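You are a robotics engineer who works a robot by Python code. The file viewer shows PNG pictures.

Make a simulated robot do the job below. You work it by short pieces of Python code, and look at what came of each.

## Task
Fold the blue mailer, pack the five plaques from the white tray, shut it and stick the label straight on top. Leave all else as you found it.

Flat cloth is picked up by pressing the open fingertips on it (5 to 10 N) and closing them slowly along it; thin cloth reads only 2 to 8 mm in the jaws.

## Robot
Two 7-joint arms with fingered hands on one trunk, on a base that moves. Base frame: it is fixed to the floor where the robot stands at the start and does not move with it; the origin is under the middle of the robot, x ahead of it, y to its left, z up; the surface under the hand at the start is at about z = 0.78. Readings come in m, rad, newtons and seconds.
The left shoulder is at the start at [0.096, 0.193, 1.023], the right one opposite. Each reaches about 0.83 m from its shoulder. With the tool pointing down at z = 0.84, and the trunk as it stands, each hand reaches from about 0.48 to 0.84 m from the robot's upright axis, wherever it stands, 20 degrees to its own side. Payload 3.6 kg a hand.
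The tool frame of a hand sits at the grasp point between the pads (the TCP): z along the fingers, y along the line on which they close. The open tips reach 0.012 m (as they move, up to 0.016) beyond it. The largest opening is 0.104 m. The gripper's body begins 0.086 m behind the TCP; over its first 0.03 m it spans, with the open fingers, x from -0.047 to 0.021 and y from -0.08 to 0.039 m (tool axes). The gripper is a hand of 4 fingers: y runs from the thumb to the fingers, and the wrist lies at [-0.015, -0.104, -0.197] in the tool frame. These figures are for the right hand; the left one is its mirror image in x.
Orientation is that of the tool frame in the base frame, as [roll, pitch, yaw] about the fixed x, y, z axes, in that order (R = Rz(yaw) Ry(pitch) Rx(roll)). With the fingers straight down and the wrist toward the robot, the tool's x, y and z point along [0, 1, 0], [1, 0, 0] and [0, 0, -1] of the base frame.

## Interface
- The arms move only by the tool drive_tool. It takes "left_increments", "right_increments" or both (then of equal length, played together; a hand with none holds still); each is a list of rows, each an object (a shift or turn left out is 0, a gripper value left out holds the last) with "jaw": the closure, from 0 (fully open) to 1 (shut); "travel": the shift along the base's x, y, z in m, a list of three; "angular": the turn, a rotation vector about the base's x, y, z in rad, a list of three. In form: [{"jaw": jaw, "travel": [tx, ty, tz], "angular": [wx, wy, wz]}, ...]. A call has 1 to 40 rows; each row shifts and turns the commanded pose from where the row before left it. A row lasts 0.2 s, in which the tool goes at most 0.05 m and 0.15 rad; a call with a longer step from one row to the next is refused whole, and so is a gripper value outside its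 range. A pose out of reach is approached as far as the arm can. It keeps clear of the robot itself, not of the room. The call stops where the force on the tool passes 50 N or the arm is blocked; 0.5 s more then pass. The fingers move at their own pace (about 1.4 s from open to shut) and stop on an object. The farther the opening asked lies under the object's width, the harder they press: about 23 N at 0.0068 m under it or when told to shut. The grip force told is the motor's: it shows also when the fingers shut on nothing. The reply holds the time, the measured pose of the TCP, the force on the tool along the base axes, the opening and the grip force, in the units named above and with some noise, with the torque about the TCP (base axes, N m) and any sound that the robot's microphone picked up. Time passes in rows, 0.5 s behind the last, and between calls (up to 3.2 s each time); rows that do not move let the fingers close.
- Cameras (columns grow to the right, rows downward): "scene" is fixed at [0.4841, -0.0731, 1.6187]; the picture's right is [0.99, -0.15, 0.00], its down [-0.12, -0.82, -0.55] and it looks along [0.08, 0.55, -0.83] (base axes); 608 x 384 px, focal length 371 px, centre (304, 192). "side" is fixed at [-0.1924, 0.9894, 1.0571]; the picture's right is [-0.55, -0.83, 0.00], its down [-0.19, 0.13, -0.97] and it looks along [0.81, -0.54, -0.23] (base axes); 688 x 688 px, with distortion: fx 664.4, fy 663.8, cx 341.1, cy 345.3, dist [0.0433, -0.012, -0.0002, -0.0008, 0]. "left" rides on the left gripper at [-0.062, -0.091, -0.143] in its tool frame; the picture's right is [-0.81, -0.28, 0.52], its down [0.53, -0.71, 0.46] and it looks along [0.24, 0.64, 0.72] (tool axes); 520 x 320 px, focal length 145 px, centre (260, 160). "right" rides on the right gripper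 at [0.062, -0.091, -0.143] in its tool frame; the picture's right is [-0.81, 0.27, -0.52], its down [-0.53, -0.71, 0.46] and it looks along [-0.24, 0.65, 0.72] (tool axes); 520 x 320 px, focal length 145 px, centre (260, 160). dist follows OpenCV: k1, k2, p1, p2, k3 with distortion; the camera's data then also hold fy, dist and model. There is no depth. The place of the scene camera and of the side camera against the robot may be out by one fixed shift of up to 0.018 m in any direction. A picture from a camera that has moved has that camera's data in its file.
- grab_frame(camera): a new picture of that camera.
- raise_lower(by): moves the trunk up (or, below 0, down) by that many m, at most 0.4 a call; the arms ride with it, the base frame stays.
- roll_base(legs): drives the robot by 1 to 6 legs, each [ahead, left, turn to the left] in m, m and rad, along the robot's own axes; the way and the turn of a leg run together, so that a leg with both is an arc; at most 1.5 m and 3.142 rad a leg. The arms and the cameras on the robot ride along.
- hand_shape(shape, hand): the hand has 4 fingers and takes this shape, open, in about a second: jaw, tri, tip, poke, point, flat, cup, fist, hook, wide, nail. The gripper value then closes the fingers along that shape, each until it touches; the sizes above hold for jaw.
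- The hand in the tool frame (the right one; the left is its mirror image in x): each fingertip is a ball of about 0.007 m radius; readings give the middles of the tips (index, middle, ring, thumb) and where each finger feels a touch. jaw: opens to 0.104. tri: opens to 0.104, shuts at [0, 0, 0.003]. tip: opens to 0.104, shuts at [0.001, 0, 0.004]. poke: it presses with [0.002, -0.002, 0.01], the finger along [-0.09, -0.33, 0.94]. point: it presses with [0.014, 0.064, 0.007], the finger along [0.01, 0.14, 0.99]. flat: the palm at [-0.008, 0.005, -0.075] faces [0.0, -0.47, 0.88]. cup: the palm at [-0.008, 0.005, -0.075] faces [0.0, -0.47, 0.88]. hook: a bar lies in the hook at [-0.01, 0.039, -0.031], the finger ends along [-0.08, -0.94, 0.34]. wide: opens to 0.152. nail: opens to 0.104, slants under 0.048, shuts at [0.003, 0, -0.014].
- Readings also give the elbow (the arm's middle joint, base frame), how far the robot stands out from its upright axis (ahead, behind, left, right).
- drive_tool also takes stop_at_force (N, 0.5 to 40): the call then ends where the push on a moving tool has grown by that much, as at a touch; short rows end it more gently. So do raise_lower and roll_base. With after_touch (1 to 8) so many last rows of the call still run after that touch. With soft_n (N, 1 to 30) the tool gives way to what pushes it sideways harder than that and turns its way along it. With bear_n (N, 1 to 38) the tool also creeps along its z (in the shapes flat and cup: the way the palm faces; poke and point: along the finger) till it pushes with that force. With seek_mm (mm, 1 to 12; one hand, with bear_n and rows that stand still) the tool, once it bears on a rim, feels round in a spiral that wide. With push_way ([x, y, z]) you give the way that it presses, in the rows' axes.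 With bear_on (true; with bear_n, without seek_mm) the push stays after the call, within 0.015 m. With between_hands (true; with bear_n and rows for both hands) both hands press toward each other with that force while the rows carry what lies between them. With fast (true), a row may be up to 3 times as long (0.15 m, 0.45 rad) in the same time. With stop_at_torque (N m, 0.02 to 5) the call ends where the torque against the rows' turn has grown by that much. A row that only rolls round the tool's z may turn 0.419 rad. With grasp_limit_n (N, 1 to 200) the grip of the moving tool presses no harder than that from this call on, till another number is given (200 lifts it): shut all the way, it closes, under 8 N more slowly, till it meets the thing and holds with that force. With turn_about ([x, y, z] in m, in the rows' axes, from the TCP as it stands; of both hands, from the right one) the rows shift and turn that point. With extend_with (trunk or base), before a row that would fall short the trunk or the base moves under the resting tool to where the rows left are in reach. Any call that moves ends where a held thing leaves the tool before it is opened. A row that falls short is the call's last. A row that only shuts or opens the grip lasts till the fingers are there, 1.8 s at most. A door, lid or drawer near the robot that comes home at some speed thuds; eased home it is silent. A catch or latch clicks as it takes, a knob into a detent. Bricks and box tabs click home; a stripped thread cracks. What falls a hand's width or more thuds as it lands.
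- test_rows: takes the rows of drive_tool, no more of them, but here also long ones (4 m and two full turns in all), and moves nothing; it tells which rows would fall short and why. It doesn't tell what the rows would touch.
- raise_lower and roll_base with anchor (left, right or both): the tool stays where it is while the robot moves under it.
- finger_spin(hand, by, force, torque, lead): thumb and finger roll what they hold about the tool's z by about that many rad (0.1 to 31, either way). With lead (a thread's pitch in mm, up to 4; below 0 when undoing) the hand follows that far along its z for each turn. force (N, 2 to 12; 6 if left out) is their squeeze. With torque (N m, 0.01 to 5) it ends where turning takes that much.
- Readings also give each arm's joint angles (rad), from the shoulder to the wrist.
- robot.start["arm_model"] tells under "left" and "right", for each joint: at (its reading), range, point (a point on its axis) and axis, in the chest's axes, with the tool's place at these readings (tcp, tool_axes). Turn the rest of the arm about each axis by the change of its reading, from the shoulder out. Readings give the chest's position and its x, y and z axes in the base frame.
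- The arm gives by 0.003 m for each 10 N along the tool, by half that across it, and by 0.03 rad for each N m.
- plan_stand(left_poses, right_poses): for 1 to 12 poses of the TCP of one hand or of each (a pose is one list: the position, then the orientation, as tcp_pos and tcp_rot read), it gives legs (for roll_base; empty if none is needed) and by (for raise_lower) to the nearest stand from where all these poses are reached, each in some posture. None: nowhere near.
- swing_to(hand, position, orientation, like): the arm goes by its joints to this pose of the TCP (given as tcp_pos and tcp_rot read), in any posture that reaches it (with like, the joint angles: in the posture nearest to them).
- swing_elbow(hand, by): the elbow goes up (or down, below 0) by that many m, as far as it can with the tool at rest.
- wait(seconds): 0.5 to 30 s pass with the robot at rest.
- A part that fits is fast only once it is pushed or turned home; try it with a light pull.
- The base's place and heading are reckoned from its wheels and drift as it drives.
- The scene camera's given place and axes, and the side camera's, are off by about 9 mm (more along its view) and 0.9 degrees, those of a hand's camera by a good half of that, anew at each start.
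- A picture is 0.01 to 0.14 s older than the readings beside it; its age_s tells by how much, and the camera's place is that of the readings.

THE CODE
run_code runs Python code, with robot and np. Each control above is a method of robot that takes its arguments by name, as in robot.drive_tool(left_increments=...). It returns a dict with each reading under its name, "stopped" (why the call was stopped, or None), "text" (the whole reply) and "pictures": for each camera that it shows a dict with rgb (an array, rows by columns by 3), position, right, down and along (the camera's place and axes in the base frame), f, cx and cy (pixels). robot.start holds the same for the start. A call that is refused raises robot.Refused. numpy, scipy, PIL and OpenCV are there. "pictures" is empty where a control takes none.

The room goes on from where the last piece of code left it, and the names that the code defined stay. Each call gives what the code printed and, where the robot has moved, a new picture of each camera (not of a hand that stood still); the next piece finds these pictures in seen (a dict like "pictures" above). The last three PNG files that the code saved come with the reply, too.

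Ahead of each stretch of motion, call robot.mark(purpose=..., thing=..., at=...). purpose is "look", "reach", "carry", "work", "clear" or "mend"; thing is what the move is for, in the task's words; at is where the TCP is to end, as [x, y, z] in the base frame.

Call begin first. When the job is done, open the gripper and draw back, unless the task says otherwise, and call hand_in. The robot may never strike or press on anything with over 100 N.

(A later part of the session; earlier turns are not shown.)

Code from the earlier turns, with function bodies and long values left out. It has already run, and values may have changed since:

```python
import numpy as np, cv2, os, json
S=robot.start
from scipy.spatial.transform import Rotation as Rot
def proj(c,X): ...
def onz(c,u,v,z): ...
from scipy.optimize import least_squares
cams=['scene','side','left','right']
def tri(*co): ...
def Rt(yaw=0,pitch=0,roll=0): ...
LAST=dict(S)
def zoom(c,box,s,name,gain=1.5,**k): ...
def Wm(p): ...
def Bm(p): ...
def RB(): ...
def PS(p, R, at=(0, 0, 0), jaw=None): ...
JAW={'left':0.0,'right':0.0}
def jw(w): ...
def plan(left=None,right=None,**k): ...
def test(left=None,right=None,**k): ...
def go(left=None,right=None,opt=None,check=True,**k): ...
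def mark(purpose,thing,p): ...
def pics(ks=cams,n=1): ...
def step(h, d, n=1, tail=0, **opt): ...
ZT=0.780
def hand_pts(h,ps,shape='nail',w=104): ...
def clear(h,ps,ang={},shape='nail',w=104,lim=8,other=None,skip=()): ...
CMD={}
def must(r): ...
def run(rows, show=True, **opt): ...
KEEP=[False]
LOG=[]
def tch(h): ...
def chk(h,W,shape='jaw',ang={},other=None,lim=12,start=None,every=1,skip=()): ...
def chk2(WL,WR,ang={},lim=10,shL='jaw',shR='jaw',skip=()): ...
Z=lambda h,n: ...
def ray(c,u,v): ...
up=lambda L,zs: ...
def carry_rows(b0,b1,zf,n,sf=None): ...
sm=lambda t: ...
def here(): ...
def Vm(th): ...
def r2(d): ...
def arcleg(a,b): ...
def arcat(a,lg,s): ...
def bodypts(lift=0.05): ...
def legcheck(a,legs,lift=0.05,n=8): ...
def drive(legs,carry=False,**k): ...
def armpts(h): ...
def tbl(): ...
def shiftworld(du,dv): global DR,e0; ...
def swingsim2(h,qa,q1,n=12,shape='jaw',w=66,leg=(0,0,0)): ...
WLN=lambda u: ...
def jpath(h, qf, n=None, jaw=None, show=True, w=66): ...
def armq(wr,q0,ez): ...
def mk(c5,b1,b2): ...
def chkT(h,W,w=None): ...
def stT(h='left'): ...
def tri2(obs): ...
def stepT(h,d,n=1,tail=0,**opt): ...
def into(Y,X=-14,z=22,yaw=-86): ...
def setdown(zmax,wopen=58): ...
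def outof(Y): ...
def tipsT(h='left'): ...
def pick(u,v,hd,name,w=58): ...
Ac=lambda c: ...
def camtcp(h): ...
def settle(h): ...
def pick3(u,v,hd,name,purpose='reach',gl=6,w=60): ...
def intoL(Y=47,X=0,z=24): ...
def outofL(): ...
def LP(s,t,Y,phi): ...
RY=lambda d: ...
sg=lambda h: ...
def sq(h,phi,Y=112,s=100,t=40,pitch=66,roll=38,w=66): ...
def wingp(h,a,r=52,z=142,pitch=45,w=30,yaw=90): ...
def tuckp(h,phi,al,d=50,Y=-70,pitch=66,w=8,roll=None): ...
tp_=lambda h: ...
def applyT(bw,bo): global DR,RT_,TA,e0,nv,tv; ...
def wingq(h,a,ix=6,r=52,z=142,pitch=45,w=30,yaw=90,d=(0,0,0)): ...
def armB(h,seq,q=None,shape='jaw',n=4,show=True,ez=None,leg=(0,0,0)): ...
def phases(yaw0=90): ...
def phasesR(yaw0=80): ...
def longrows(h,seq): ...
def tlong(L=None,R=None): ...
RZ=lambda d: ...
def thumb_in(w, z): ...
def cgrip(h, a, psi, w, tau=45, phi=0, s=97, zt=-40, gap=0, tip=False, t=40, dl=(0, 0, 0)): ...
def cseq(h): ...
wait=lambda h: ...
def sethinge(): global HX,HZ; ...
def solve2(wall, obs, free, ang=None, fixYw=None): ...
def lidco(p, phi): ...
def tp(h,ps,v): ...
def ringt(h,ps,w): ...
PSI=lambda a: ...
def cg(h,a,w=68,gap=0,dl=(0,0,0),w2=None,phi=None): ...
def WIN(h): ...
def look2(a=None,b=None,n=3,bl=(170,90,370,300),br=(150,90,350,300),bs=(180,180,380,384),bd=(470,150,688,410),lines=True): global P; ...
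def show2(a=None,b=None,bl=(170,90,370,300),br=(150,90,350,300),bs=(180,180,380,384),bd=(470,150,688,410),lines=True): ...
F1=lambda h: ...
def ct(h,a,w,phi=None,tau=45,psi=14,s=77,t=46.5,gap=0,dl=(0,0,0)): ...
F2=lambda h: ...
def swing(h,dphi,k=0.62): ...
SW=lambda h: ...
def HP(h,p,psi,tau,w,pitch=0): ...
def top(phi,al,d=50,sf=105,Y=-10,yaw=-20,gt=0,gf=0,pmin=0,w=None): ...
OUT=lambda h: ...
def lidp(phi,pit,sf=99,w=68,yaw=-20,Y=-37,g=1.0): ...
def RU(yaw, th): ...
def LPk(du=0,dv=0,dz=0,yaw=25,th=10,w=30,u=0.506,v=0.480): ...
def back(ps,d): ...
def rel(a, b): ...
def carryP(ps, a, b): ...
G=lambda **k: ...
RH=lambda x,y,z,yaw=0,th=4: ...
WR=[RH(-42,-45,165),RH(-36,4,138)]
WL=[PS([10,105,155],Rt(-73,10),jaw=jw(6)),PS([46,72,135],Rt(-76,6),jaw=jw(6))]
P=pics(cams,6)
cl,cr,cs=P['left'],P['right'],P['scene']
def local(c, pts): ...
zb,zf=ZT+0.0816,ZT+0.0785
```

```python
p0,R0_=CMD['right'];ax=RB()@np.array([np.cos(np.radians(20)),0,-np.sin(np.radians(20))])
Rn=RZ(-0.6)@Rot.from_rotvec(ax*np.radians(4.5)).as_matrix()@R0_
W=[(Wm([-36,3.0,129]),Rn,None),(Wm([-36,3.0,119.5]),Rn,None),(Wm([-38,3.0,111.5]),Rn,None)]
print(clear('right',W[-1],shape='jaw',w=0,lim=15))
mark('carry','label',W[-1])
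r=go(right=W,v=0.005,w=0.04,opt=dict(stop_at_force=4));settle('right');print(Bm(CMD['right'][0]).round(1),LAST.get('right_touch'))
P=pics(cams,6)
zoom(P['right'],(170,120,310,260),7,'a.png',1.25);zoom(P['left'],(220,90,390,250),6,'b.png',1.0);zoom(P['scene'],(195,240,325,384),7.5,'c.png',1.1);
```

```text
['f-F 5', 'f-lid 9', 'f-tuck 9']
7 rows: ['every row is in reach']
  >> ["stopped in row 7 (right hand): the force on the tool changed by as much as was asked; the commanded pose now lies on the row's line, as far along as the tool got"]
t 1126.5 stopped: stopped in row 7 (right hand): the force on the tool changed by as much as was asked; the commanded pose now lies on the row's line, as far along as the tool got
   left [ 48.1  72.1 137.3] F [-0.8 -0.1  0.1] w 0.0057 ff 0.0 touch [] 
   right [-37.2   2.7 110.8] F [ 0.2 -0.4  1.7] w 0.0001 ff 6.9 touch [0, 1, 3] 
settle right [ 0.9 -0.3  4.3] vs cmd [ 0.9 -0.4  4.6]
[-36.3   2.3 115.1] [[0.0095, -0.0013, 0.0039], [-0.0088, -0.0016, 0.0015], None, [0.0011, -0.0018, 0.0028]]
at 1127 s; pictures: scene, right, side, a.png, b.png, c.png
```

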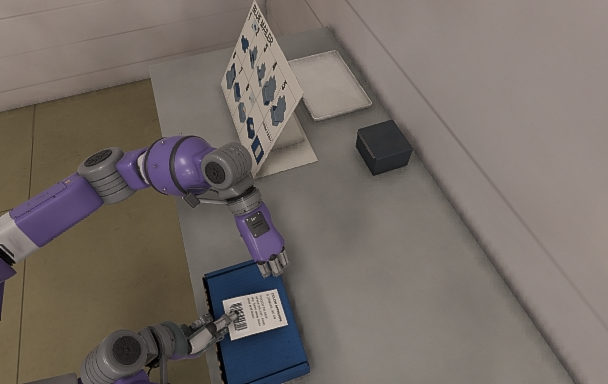

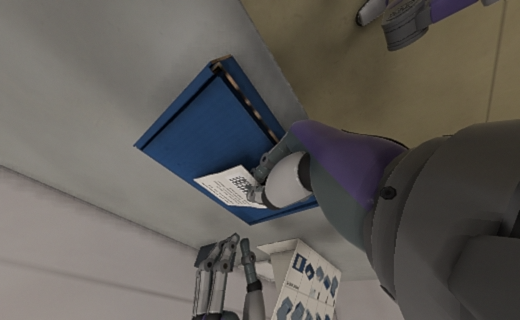

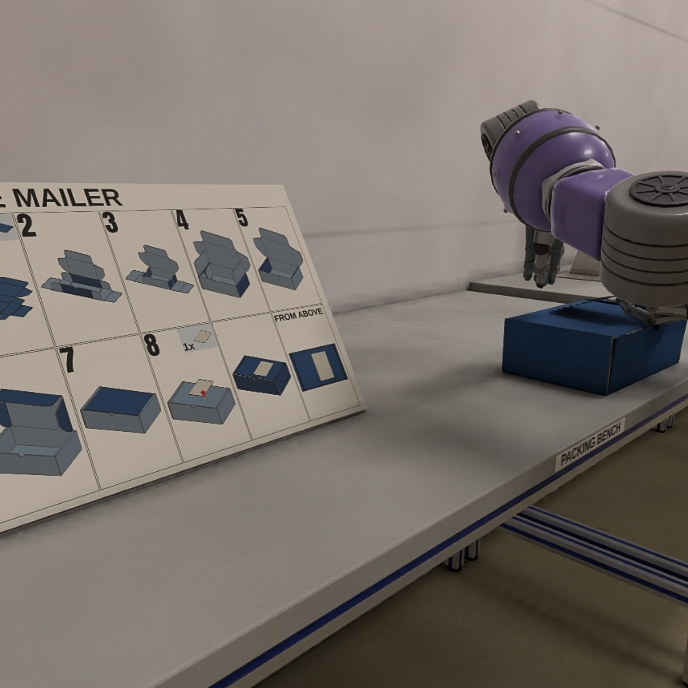

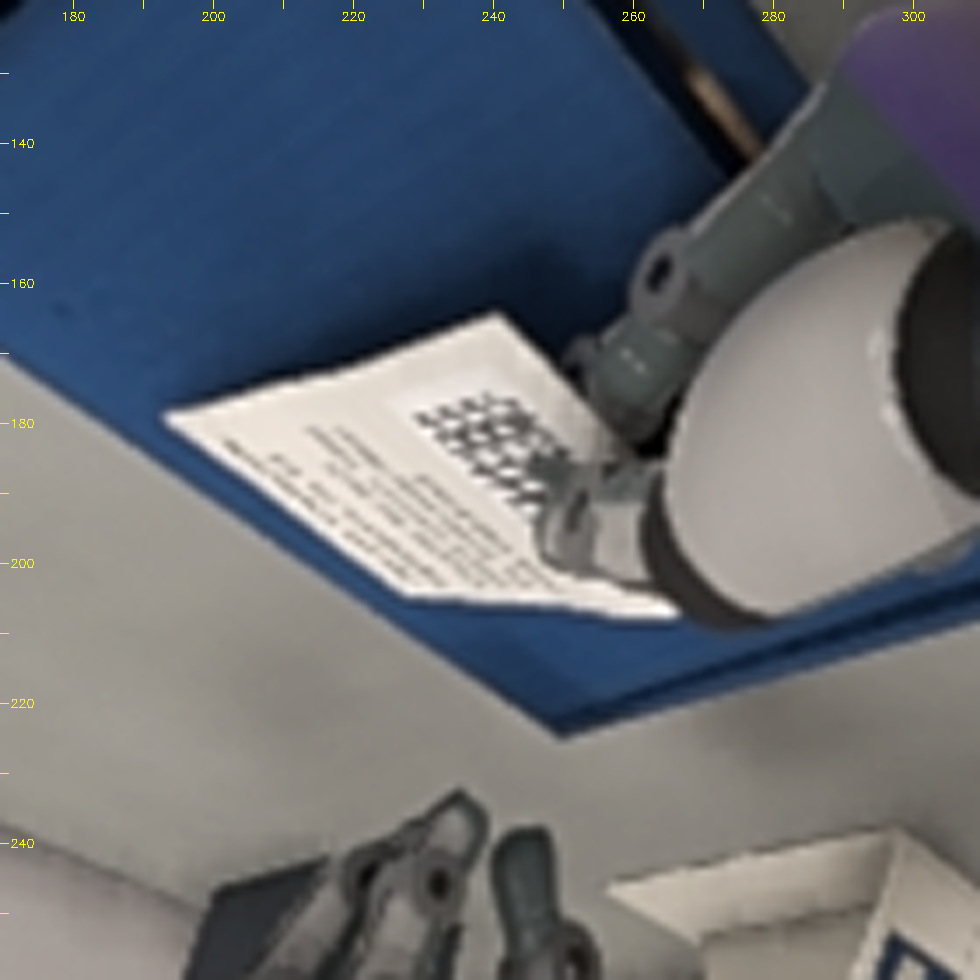

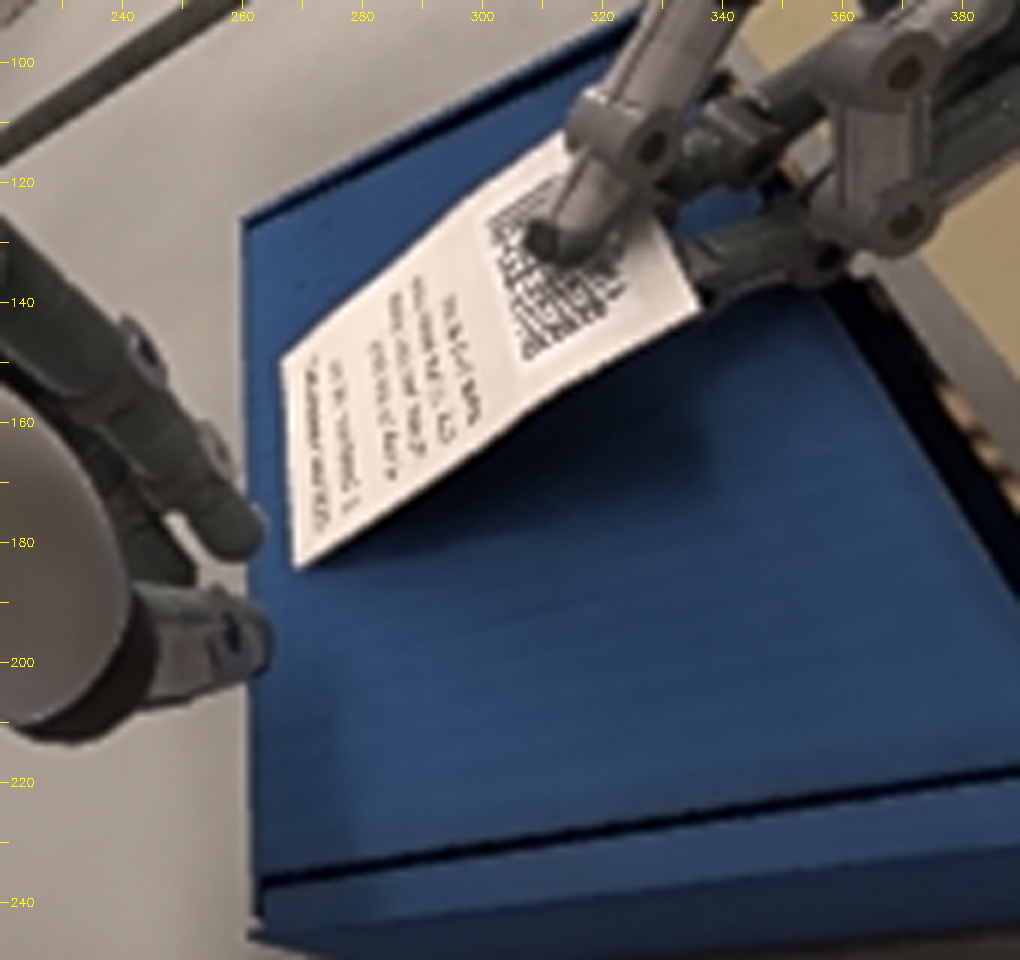

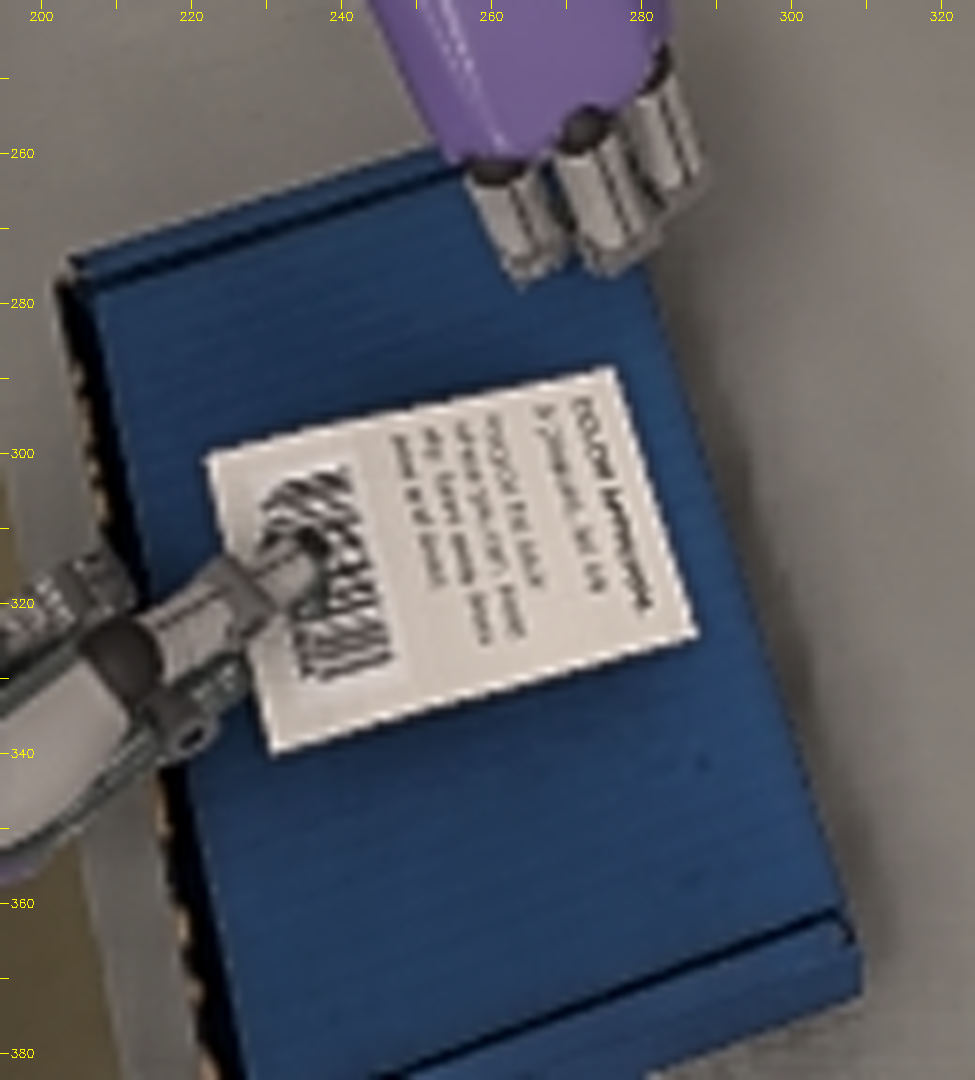

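```python
cl,cr,cs=P['left'],P['right'],P['scene']
for nm,co in(('FL',((cl,(268.7,185)),(cs,(276.2,288.3)),(cr,(227,205)))),('FR',((cl,(266.3,149)),(cs,(287.7,324)),(cr,(192.3,179)))),('NL',((cl,(336.7,141.5)),(cs,(221.7,299.8)))),('NR',((cs,(230.7,340.3)),(cr,(241,164.2))))):
    X,res=tri(*co);print(nm,Bm(X).round(1),res)
for nm,c,u in(('S FL',cs,(276.2,288.3)),('S FR',cs,(287.7,324)),('L FL',cl,(268.7,185)),('L FR',cl,(266.3,149)),('R FR',cr,(192.3,179)),('R FL',cr,(227,205))):print(nm,Bm(onz(c,*u,ZT+0.082)).round(1))
for nm,u,z in(('NL',(221.7,299.8),119),('NR',(230.7,340.3),117)):print(nm,Bm(onz(cs,*u,ZT+z/1000)).round(1))
```

```text
FL [60.9 38.9 85.2] [[-2.0, -0.6], [0.2, 0.4], [2.0, -0.7]]
FR [ 60.9 -38.1  84.2] [[-1.4, 0.1], [-0.3, 1.1], [1.6, -0.0]]
NL [-48.4  39.2 120.4] [[-1.1, 0.5], [-0.6, 0.2]]
NR [-46.8 -39.3 117.4] [[0.1, 0.1], [0.1, 0.1]]
S FL [60.9 41.1 82. ]
S FR [ 62.2 -35.7  82. ]
L FL [59.1 39.1 82. ]
L FR [ 59. -39.  82.]
R FR [ 66.1 -38.5  82. ]
R FL [70.1 41.7 82. ]
NL [-47.3  39.7 119. ]
NR [-47. -39. 117.]
at 1127 s; pictures: none, as the robot has not moved
```

```python
settle('left')
W1=[PS([45,30,118],Rt(-76,6),jaw=jw(6)),PS([43.5,3,101],Rt(-76,6),jaw=jw(6))]
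chk('left',W1,lim=5,other=hand_pts('right',CMD['right'],'jaw',0))
mark('work','label (press its far end down)',Wm([43.5,2,91]))
r=must(go(left=W1,v=0.02))
r=step('left',(0,-1,-14),7,stop_at_force=4.5);tch('left');tch('right')
P=pics(cams,6)
zoom(P['right'],(170,120,310,260),7,'a.png',1.25);zoom(P['left'],(220,90,400,260),6,'b.png',1.0);zoom(P['scene'],(195,240,325,384),7.5,'c.png',1.1);
```

```text
settle left [-0.7 -1.3  0.3] vs cmd [-0.1 -0.   0.1]
5 rows: ['every row is in reach']
t 1128.0 stopped: None
   left [ 46.1   3.4 101.7] F [-1.1  0.3 -0.1] w 0.0057 ff 0.0 touch [] 
   right [-38.2   4.2 111.3] F [-0.2 -0.9  0.7] w 0.0001 ff 6.8 touch [0, 1, 3] 
  >> ["stopped in row 6 (left hand): the force on the tool changed by as much as was asked; the commanded pose now lies on the row's line, as far along as the tool got"]
t 1129.6 stopped: stopped in row 6 (left hand): the force on the tool changed by as much as was asked; the commanded pose now lies on the row's line, as far along as the tool got
   left [44.6  2.5 94.5] F [ 0.4 -0.1  0.6] w 0.0058 ff 0.1 touch [3] 
   right [-38.1   4.2 111.3] F [ 0.3 -0.5  1.1] w 0.0001 ff 8.0 touch [0, 1, 3] 
left tips [array([40.5, -8.9, 91.1]), array([57.9, -4.3, 92.5]), array([73.9, -1.4, 95.8]), array([41.5, 12.7, 90.8])] touch [None, None, None, array([38.6, 13.9, 80.9])]
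right tips [array([-32. ,  -2.4, 105. ]), array([-40.3,  12.8, 108.1]), array([-105. ,    6.2,  131.7]), array([-33.3,   4.1, 117.9])] touch [array([-30.2,  -3.3, 110.4]), array([-37.7,  14.5, 112.4]), None, array([-35.,   4., 112.])]
at 1130 s; pictures: scene, left, side, a.png, b.png, c.png
```

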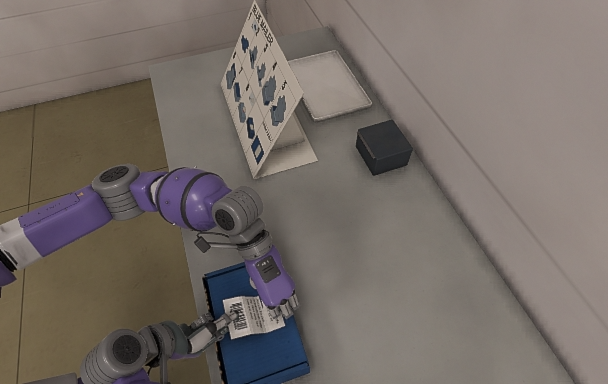

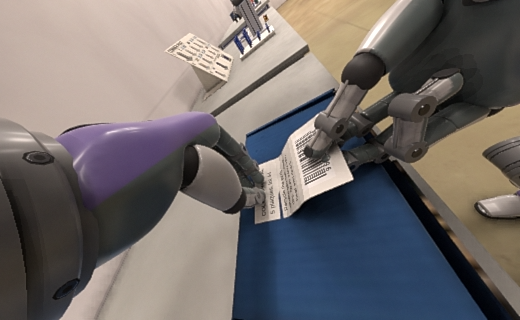

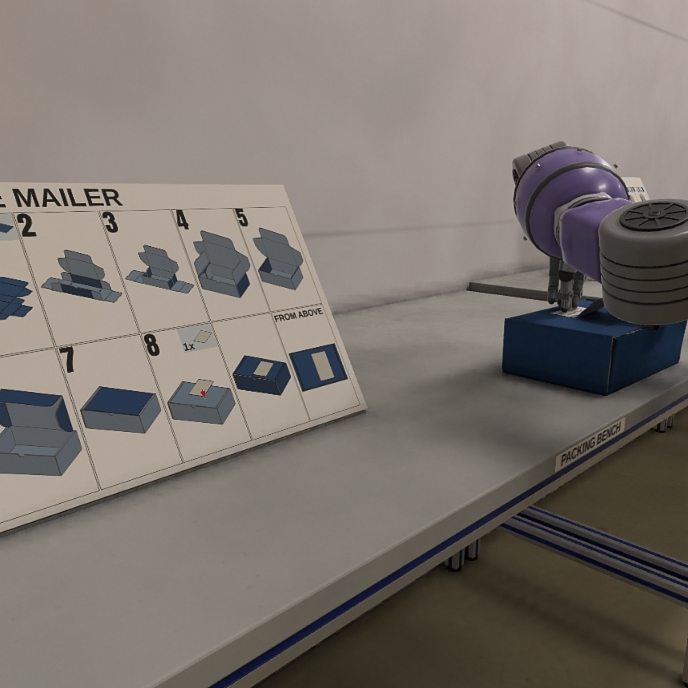

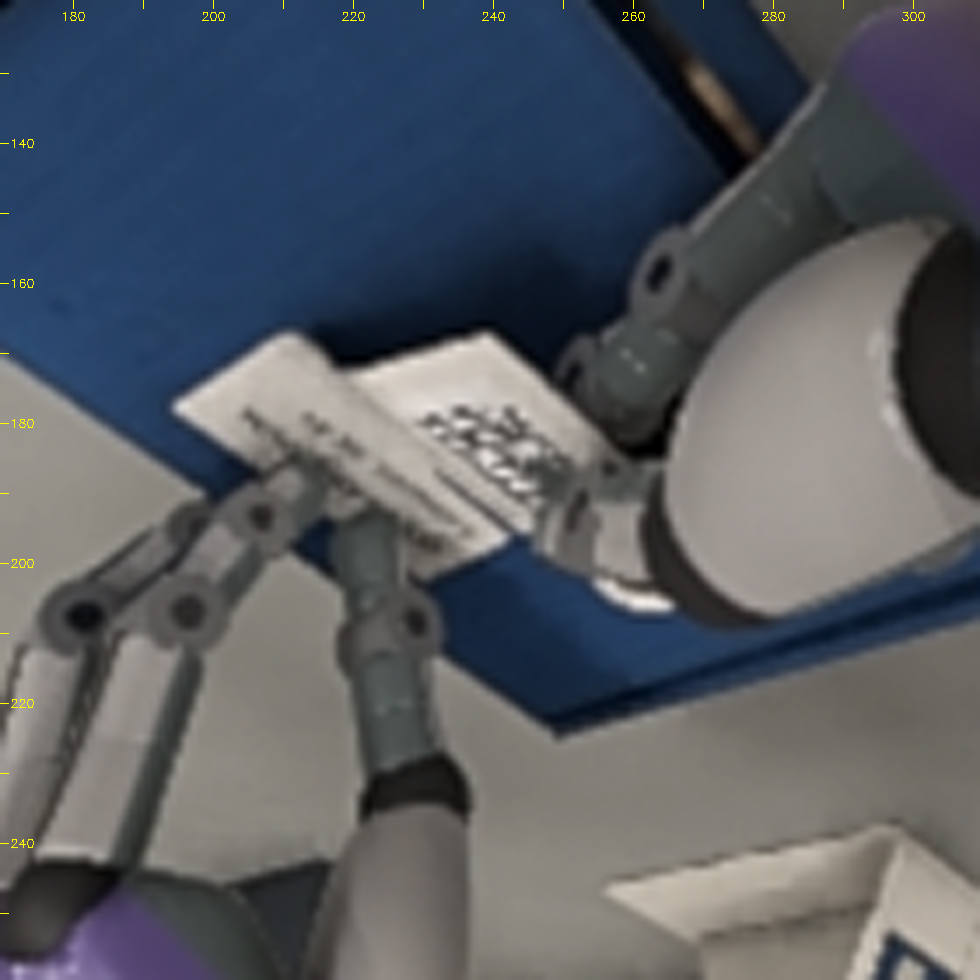

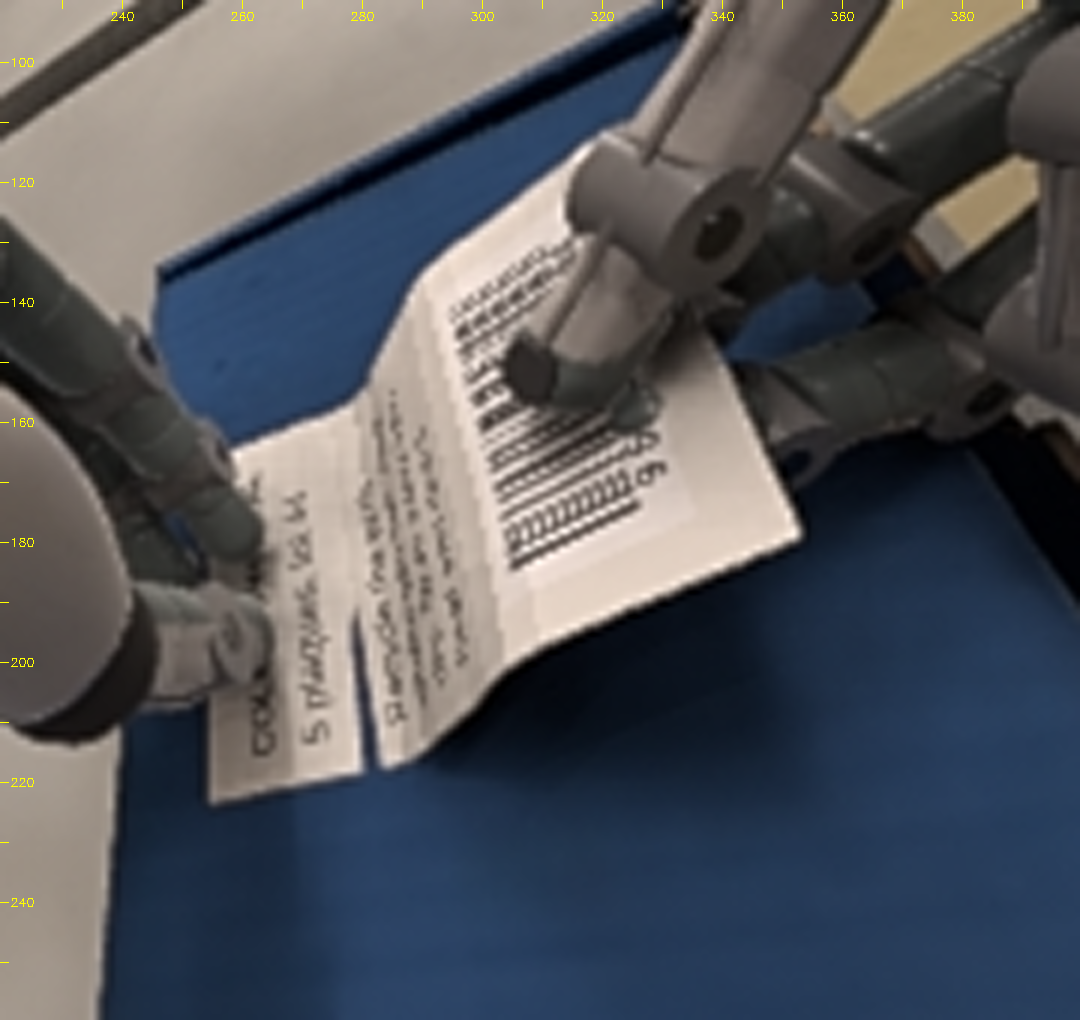

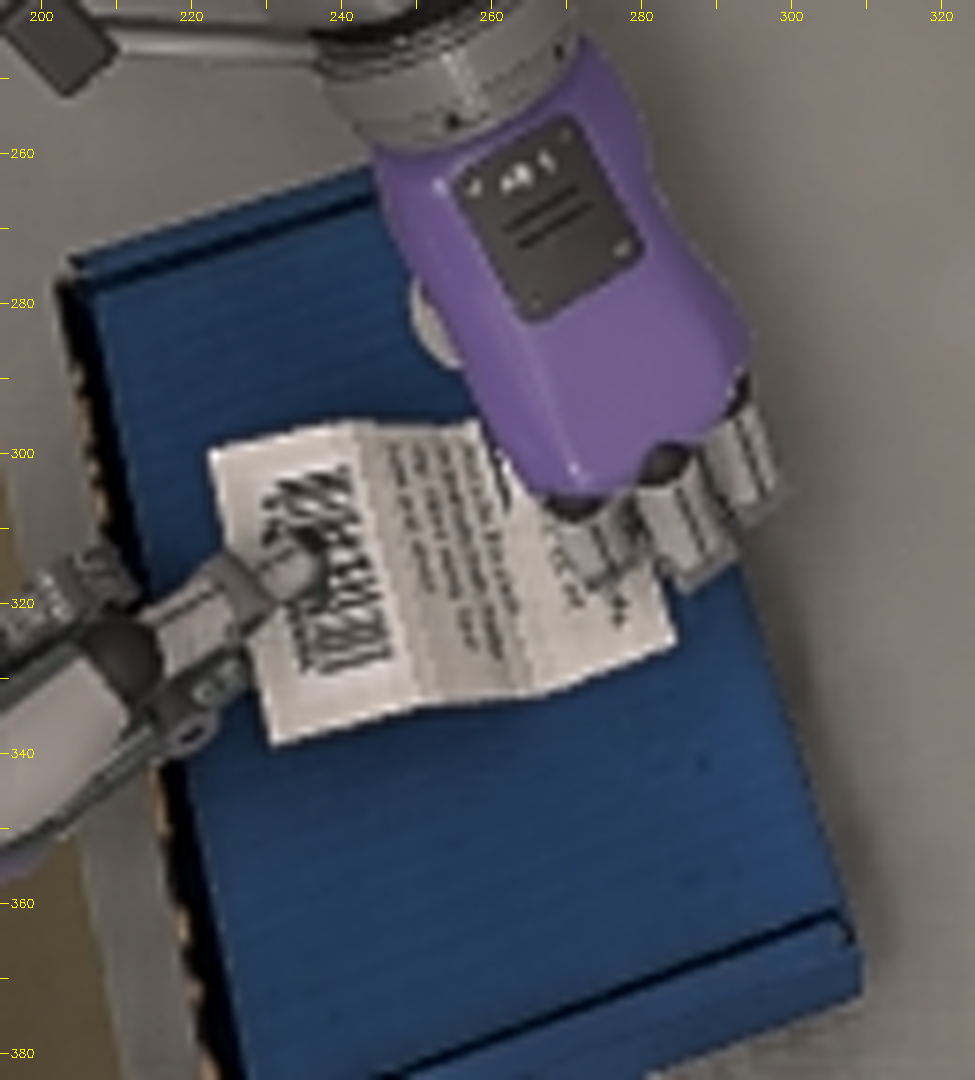

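```python
cl,cr,cs=P['left'],P['right'],P['scene']
for nm,c,u in(('S FR',cs,(285,325.5)),('S kR',cs,(266,332.3)),('S kL',cs,(258.5,295.8)),('L FL',cl,(254.3,223.7)),('L kL',cl,(281,218.2)),('L Rside1',cl,(258.5,164.7)),('L kR',cl,(277.5,157.7)),('R FR',cr,(193.7,177.7)),('R kR',cr,(211,166.7)),('R FL',cr,(230,202.5)),('R kL',cr,(242.5,196.3))):print(nm,Bm(onz(c,*u,ZT+0.0815)).round(1))
for nm,c,u in(('L lid back R',cl,(246,137)),('L lid back mid',cl,(236,259)),('L lid R front',cl,(330,96)),):print(nm,Bm(onz(c,*u,ZT+0.081)).round(1))
```

```text
S FR [ 56.3 -36.6  81.5]
S kR [ 17.4 -37.   81.5]
S kL [21.9 37.7 81.5]
L FL [51.5 38.7 81.5]
L kL [19.6 39.1 81.5]
L Rside1 [ 44.6 -38.3  81.5]
L kR [ 14.9 -36.8  81.5]
R FR [ 59.9 -39.4  81.5]
R kR [ 18.4 -39.8  81.5]
R FL [57.6 37.9 81.5]
R kL [25.7 35.8 81.5]
L lid back R [  70.3 -112.5   81. ]
L lid back mid [74.4 68.6 81. ]
L lid R front [ -72.7 -104.6   81. ]
at 1130 s; pictures: none, as the robot has not moved
```

```python
r=run(Z('left',7),bear_n=8,bear_on=True);tch('left')
settle('right');p0,R0_=CMD['right'];c=Bm(p0);print(c)
KEEP[0]=False
W=[(Wm(c+[-6,-1,6]),R0_,jw(16)),(Wm(c+[-28,-8,8]),R0_,jw(18)),(Wm(c+[-52,-30,14]),R0_,jw(18)),PS([-70,-150,150],RZ(8)@RY(10)@RU(20,10),jaw=jw(25))]
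armB('right',[CMD['right']]+W)
J0=JAW['right'];JAW['right']=jw(14);rows=plan(right=W,v=0.018);ok=test(right=W,v=0.018);JAW['right']=J0;assert ok
rows['right_increments']=[dict(jaw=jw(7),travel=[0,0,0.002]),dict(jaw=jw(14),travel=[0,0,0.001])]+rows['right_increments']
mark('clear','label',W[-1])
r=must(run(rows));tch('left')
P=pics(cams,6)
zoom(P['right'],(150,120,350,300),5,'a.png',1.4);zoom(P['left'],(220,110,400,270),6,'b.png',1.0);zoom(P['scene'],(195,240,325,384),7.5,'c.png',1.1);
```

```text
t 1131.5 stopped: None
   left [44.6  2.4 94.2] F [-0.4  0.9  7.2] w 0.0065 ff 0.0 touch [3] bear
   right [-38.3   4.3 111.3] F [ 0.4 -0.1  0.9] w 0.0001 ff 6.8 touch [0, 1, 3] 
left tips [array([40.5, -9. , 90.8]), array([57.9, -4.4, 92.3]), array([73.9, -1.5, 95.5]), array([42.4, 12. , 89.7])] touch [None, None, None, array([38.6, 14.1, 80.9])]
settle right [ 1.9 -1.4  2.4] vs cmd [-0.3  0.2 -1.4]
[-36.5353381    2.58921569 113.70146834]
 0 [-37.   3. 114.] [ 2.13  0.5  -1.43  2.23 -2.25  1.49  1.43] err 0 elb [-183. -335.  224.] d 0.317 board hand 384 arm 521 bench 163
 1 [-43.   2. 120.] [ 2.14  0.5  -1.42  2.25 -2.23  1.51  1.44] err 0 elb [-182. -336.  228.] d 0.311 board hand 385 arm 522 bench 164
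 2 [-65.  -5. 122.] [ 2.15  0.51 -1.42  2.34 -2.22  1.56  1.5 ] err 0 elb [-184. -340.  229.] d 0.289 board hand 392 arm 532 bench 167
 3 [-89. -27. 128.] [ 2.16  0.58 -1.39  2.45 -2.19  1.59  1.53] err 0 elb [-194. -359.  233.] d 0.258 board hand 411 arm 554 bench 170
 4 [ -70. -150.  150.] [ 2.19  1.11 -1.25  2.4  -1.74  1.34  0.85] err 0 elb [-307. -479.  248.] d 0.273 board hand 463 arm 601 bench 189
13 rows: ['every row is in reach']
  !! right off its command by [-2.7  3.1 -0.8]
t 1135.5 stopped: None
   left [43.5  1.9 93.6] F [-3.7 -0.3  6.7] w 0.0071 ff 0.2 touch [3] bear
   right [ -72.7 -146.9  152.2] F [-0.  -0.2  0.2] w 0.0257 ff 0.0 touch [0] 
left tips [array([39.4, -9.5, 90.2]), array([56.8, -4.9, 91.6]), array([72.8, -2. , 94.8]), array([41.3, 13. , 89.6])] touch [None, None, None, array([37.6, 13.8, 80.5])]
at 1136 s; pictures: scene, right, side, a.png, b.png, c.png
```

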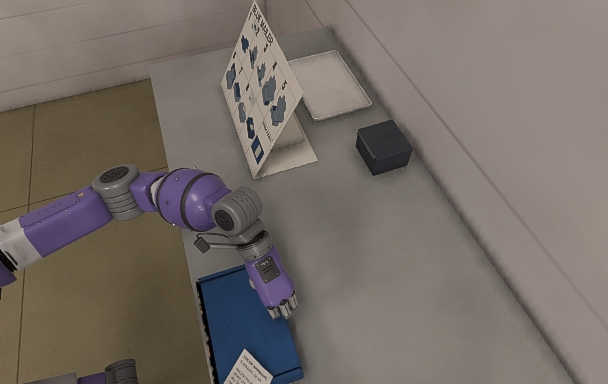

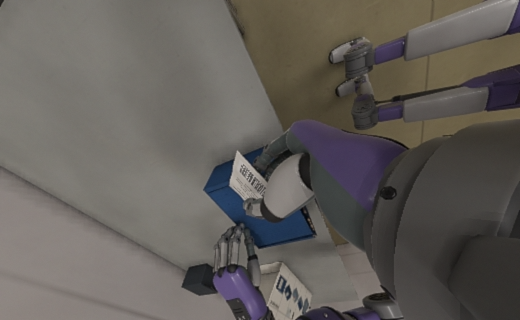

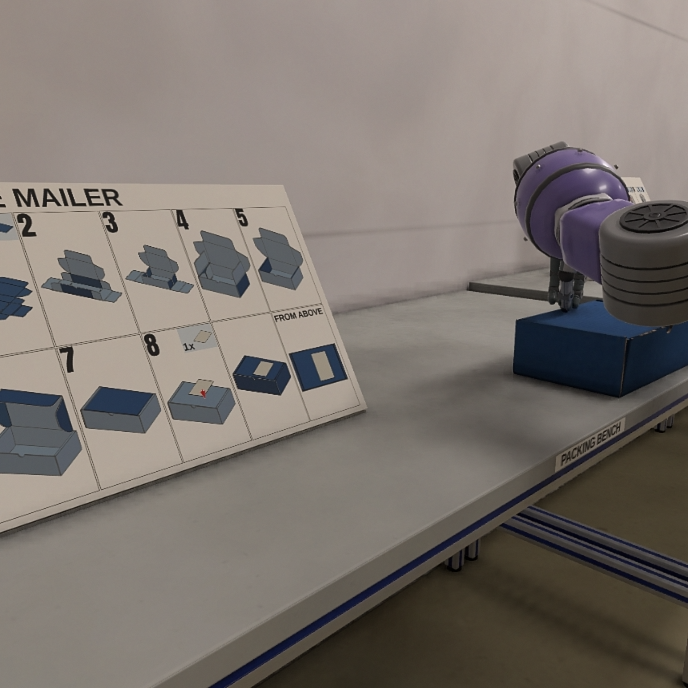

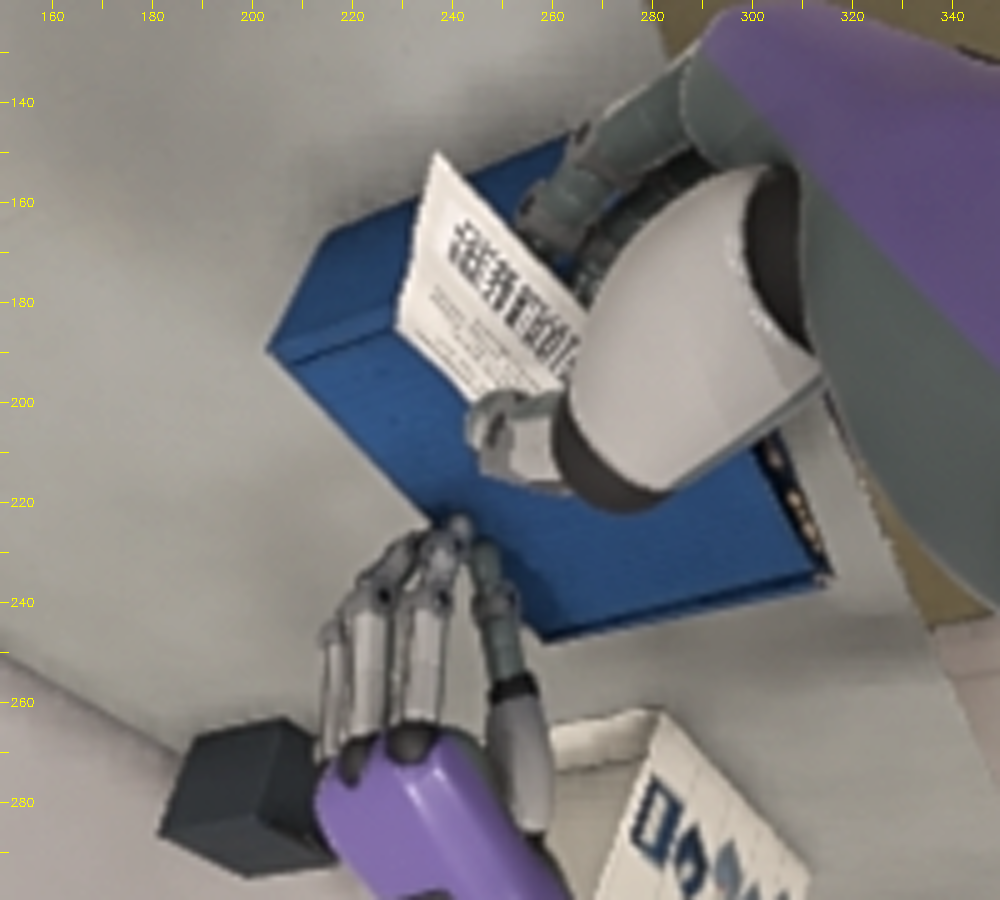

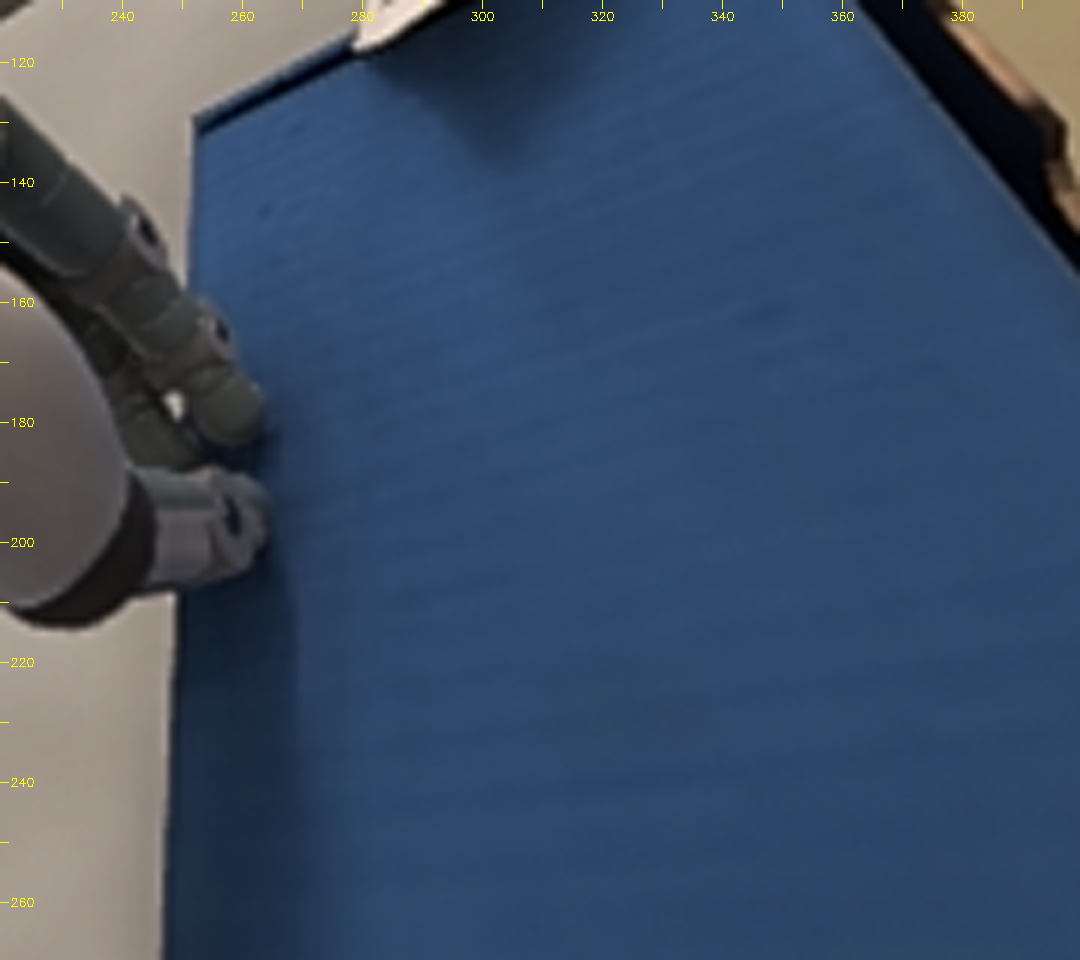

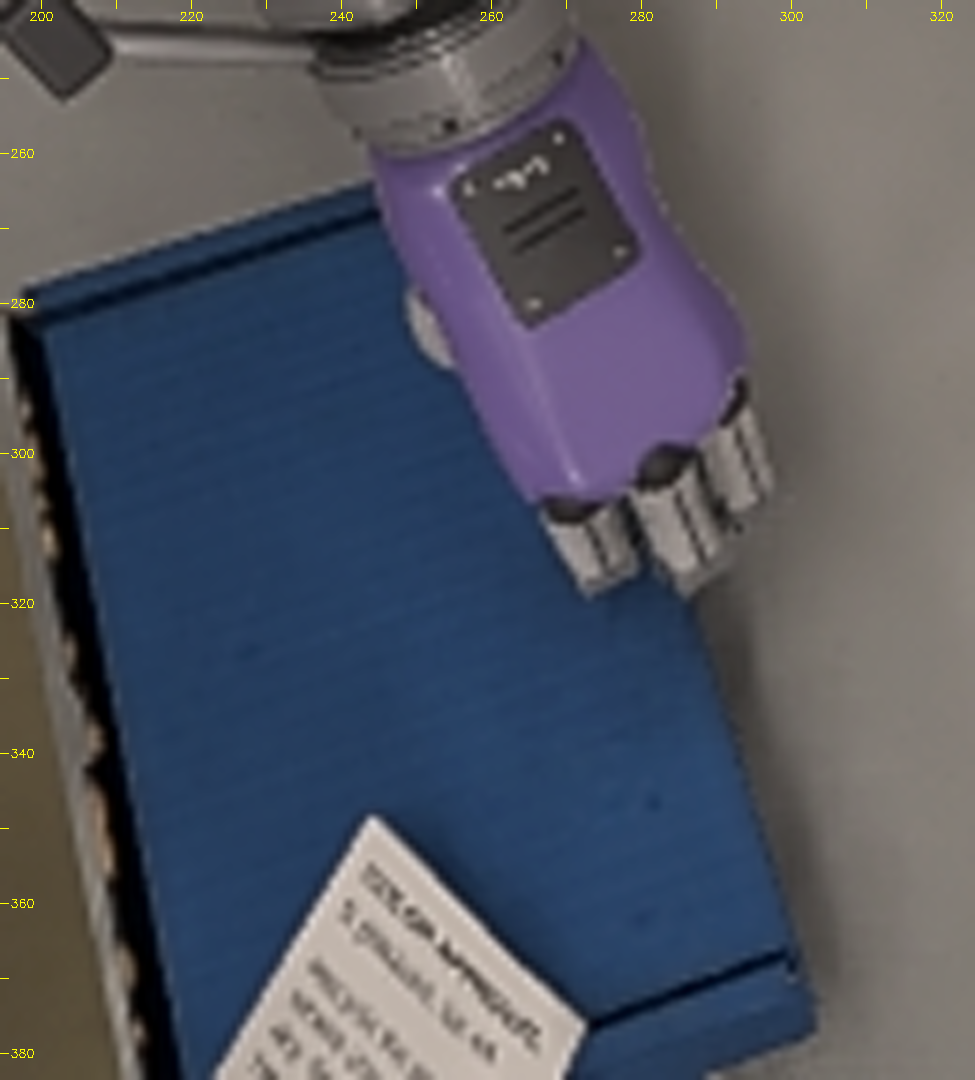

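```python
print(LAST['right_fingertips'],LAST.get('right_touch'));tch('right')
print([l for l in LOG[-1].split('\n') if l.split(':')[0] not in S])
P=pics(cams,10)
zoom(P['right'],(215,135,295,215),13,'a.png',1.4);zoom(P['left'],(260,20,380,130),9,'b.png',1.2);zoom(P['side'],(490,270,688,410),5,'c.png',1.6);
```

```text
[[0.0092, 0.0199, 0.0041], [-0.0094, 0.0195, 0.004], [-0.025, -0.0072, -0.0563], [-0.0004, -0.0194, 0.0031]] [[0.0121, 0.0138, 0.005], None, None, None]
right tips [array([ -71.4, -155.3,  131.6]), array([ -80. , -138.8,  133.1]), array([-128.5, -149.6,  179.2]), array([ -64.1, -143. ,  169.4])] touch [array([ -67.4, -156.8,  136.9]), None, None, None]
['left_still pressing with: 8', 'left_touch: [-, -, -, [-0.0028, -0.0143, 0.0116]]', 'right_touch: [[0.0121, 0.0138, 0.005], -, -, -]', "right joints allow a turn about the tool's z of: [3.142, -0.524]"]
at 1136 s; pictures: a.png, b.png, c.png
```

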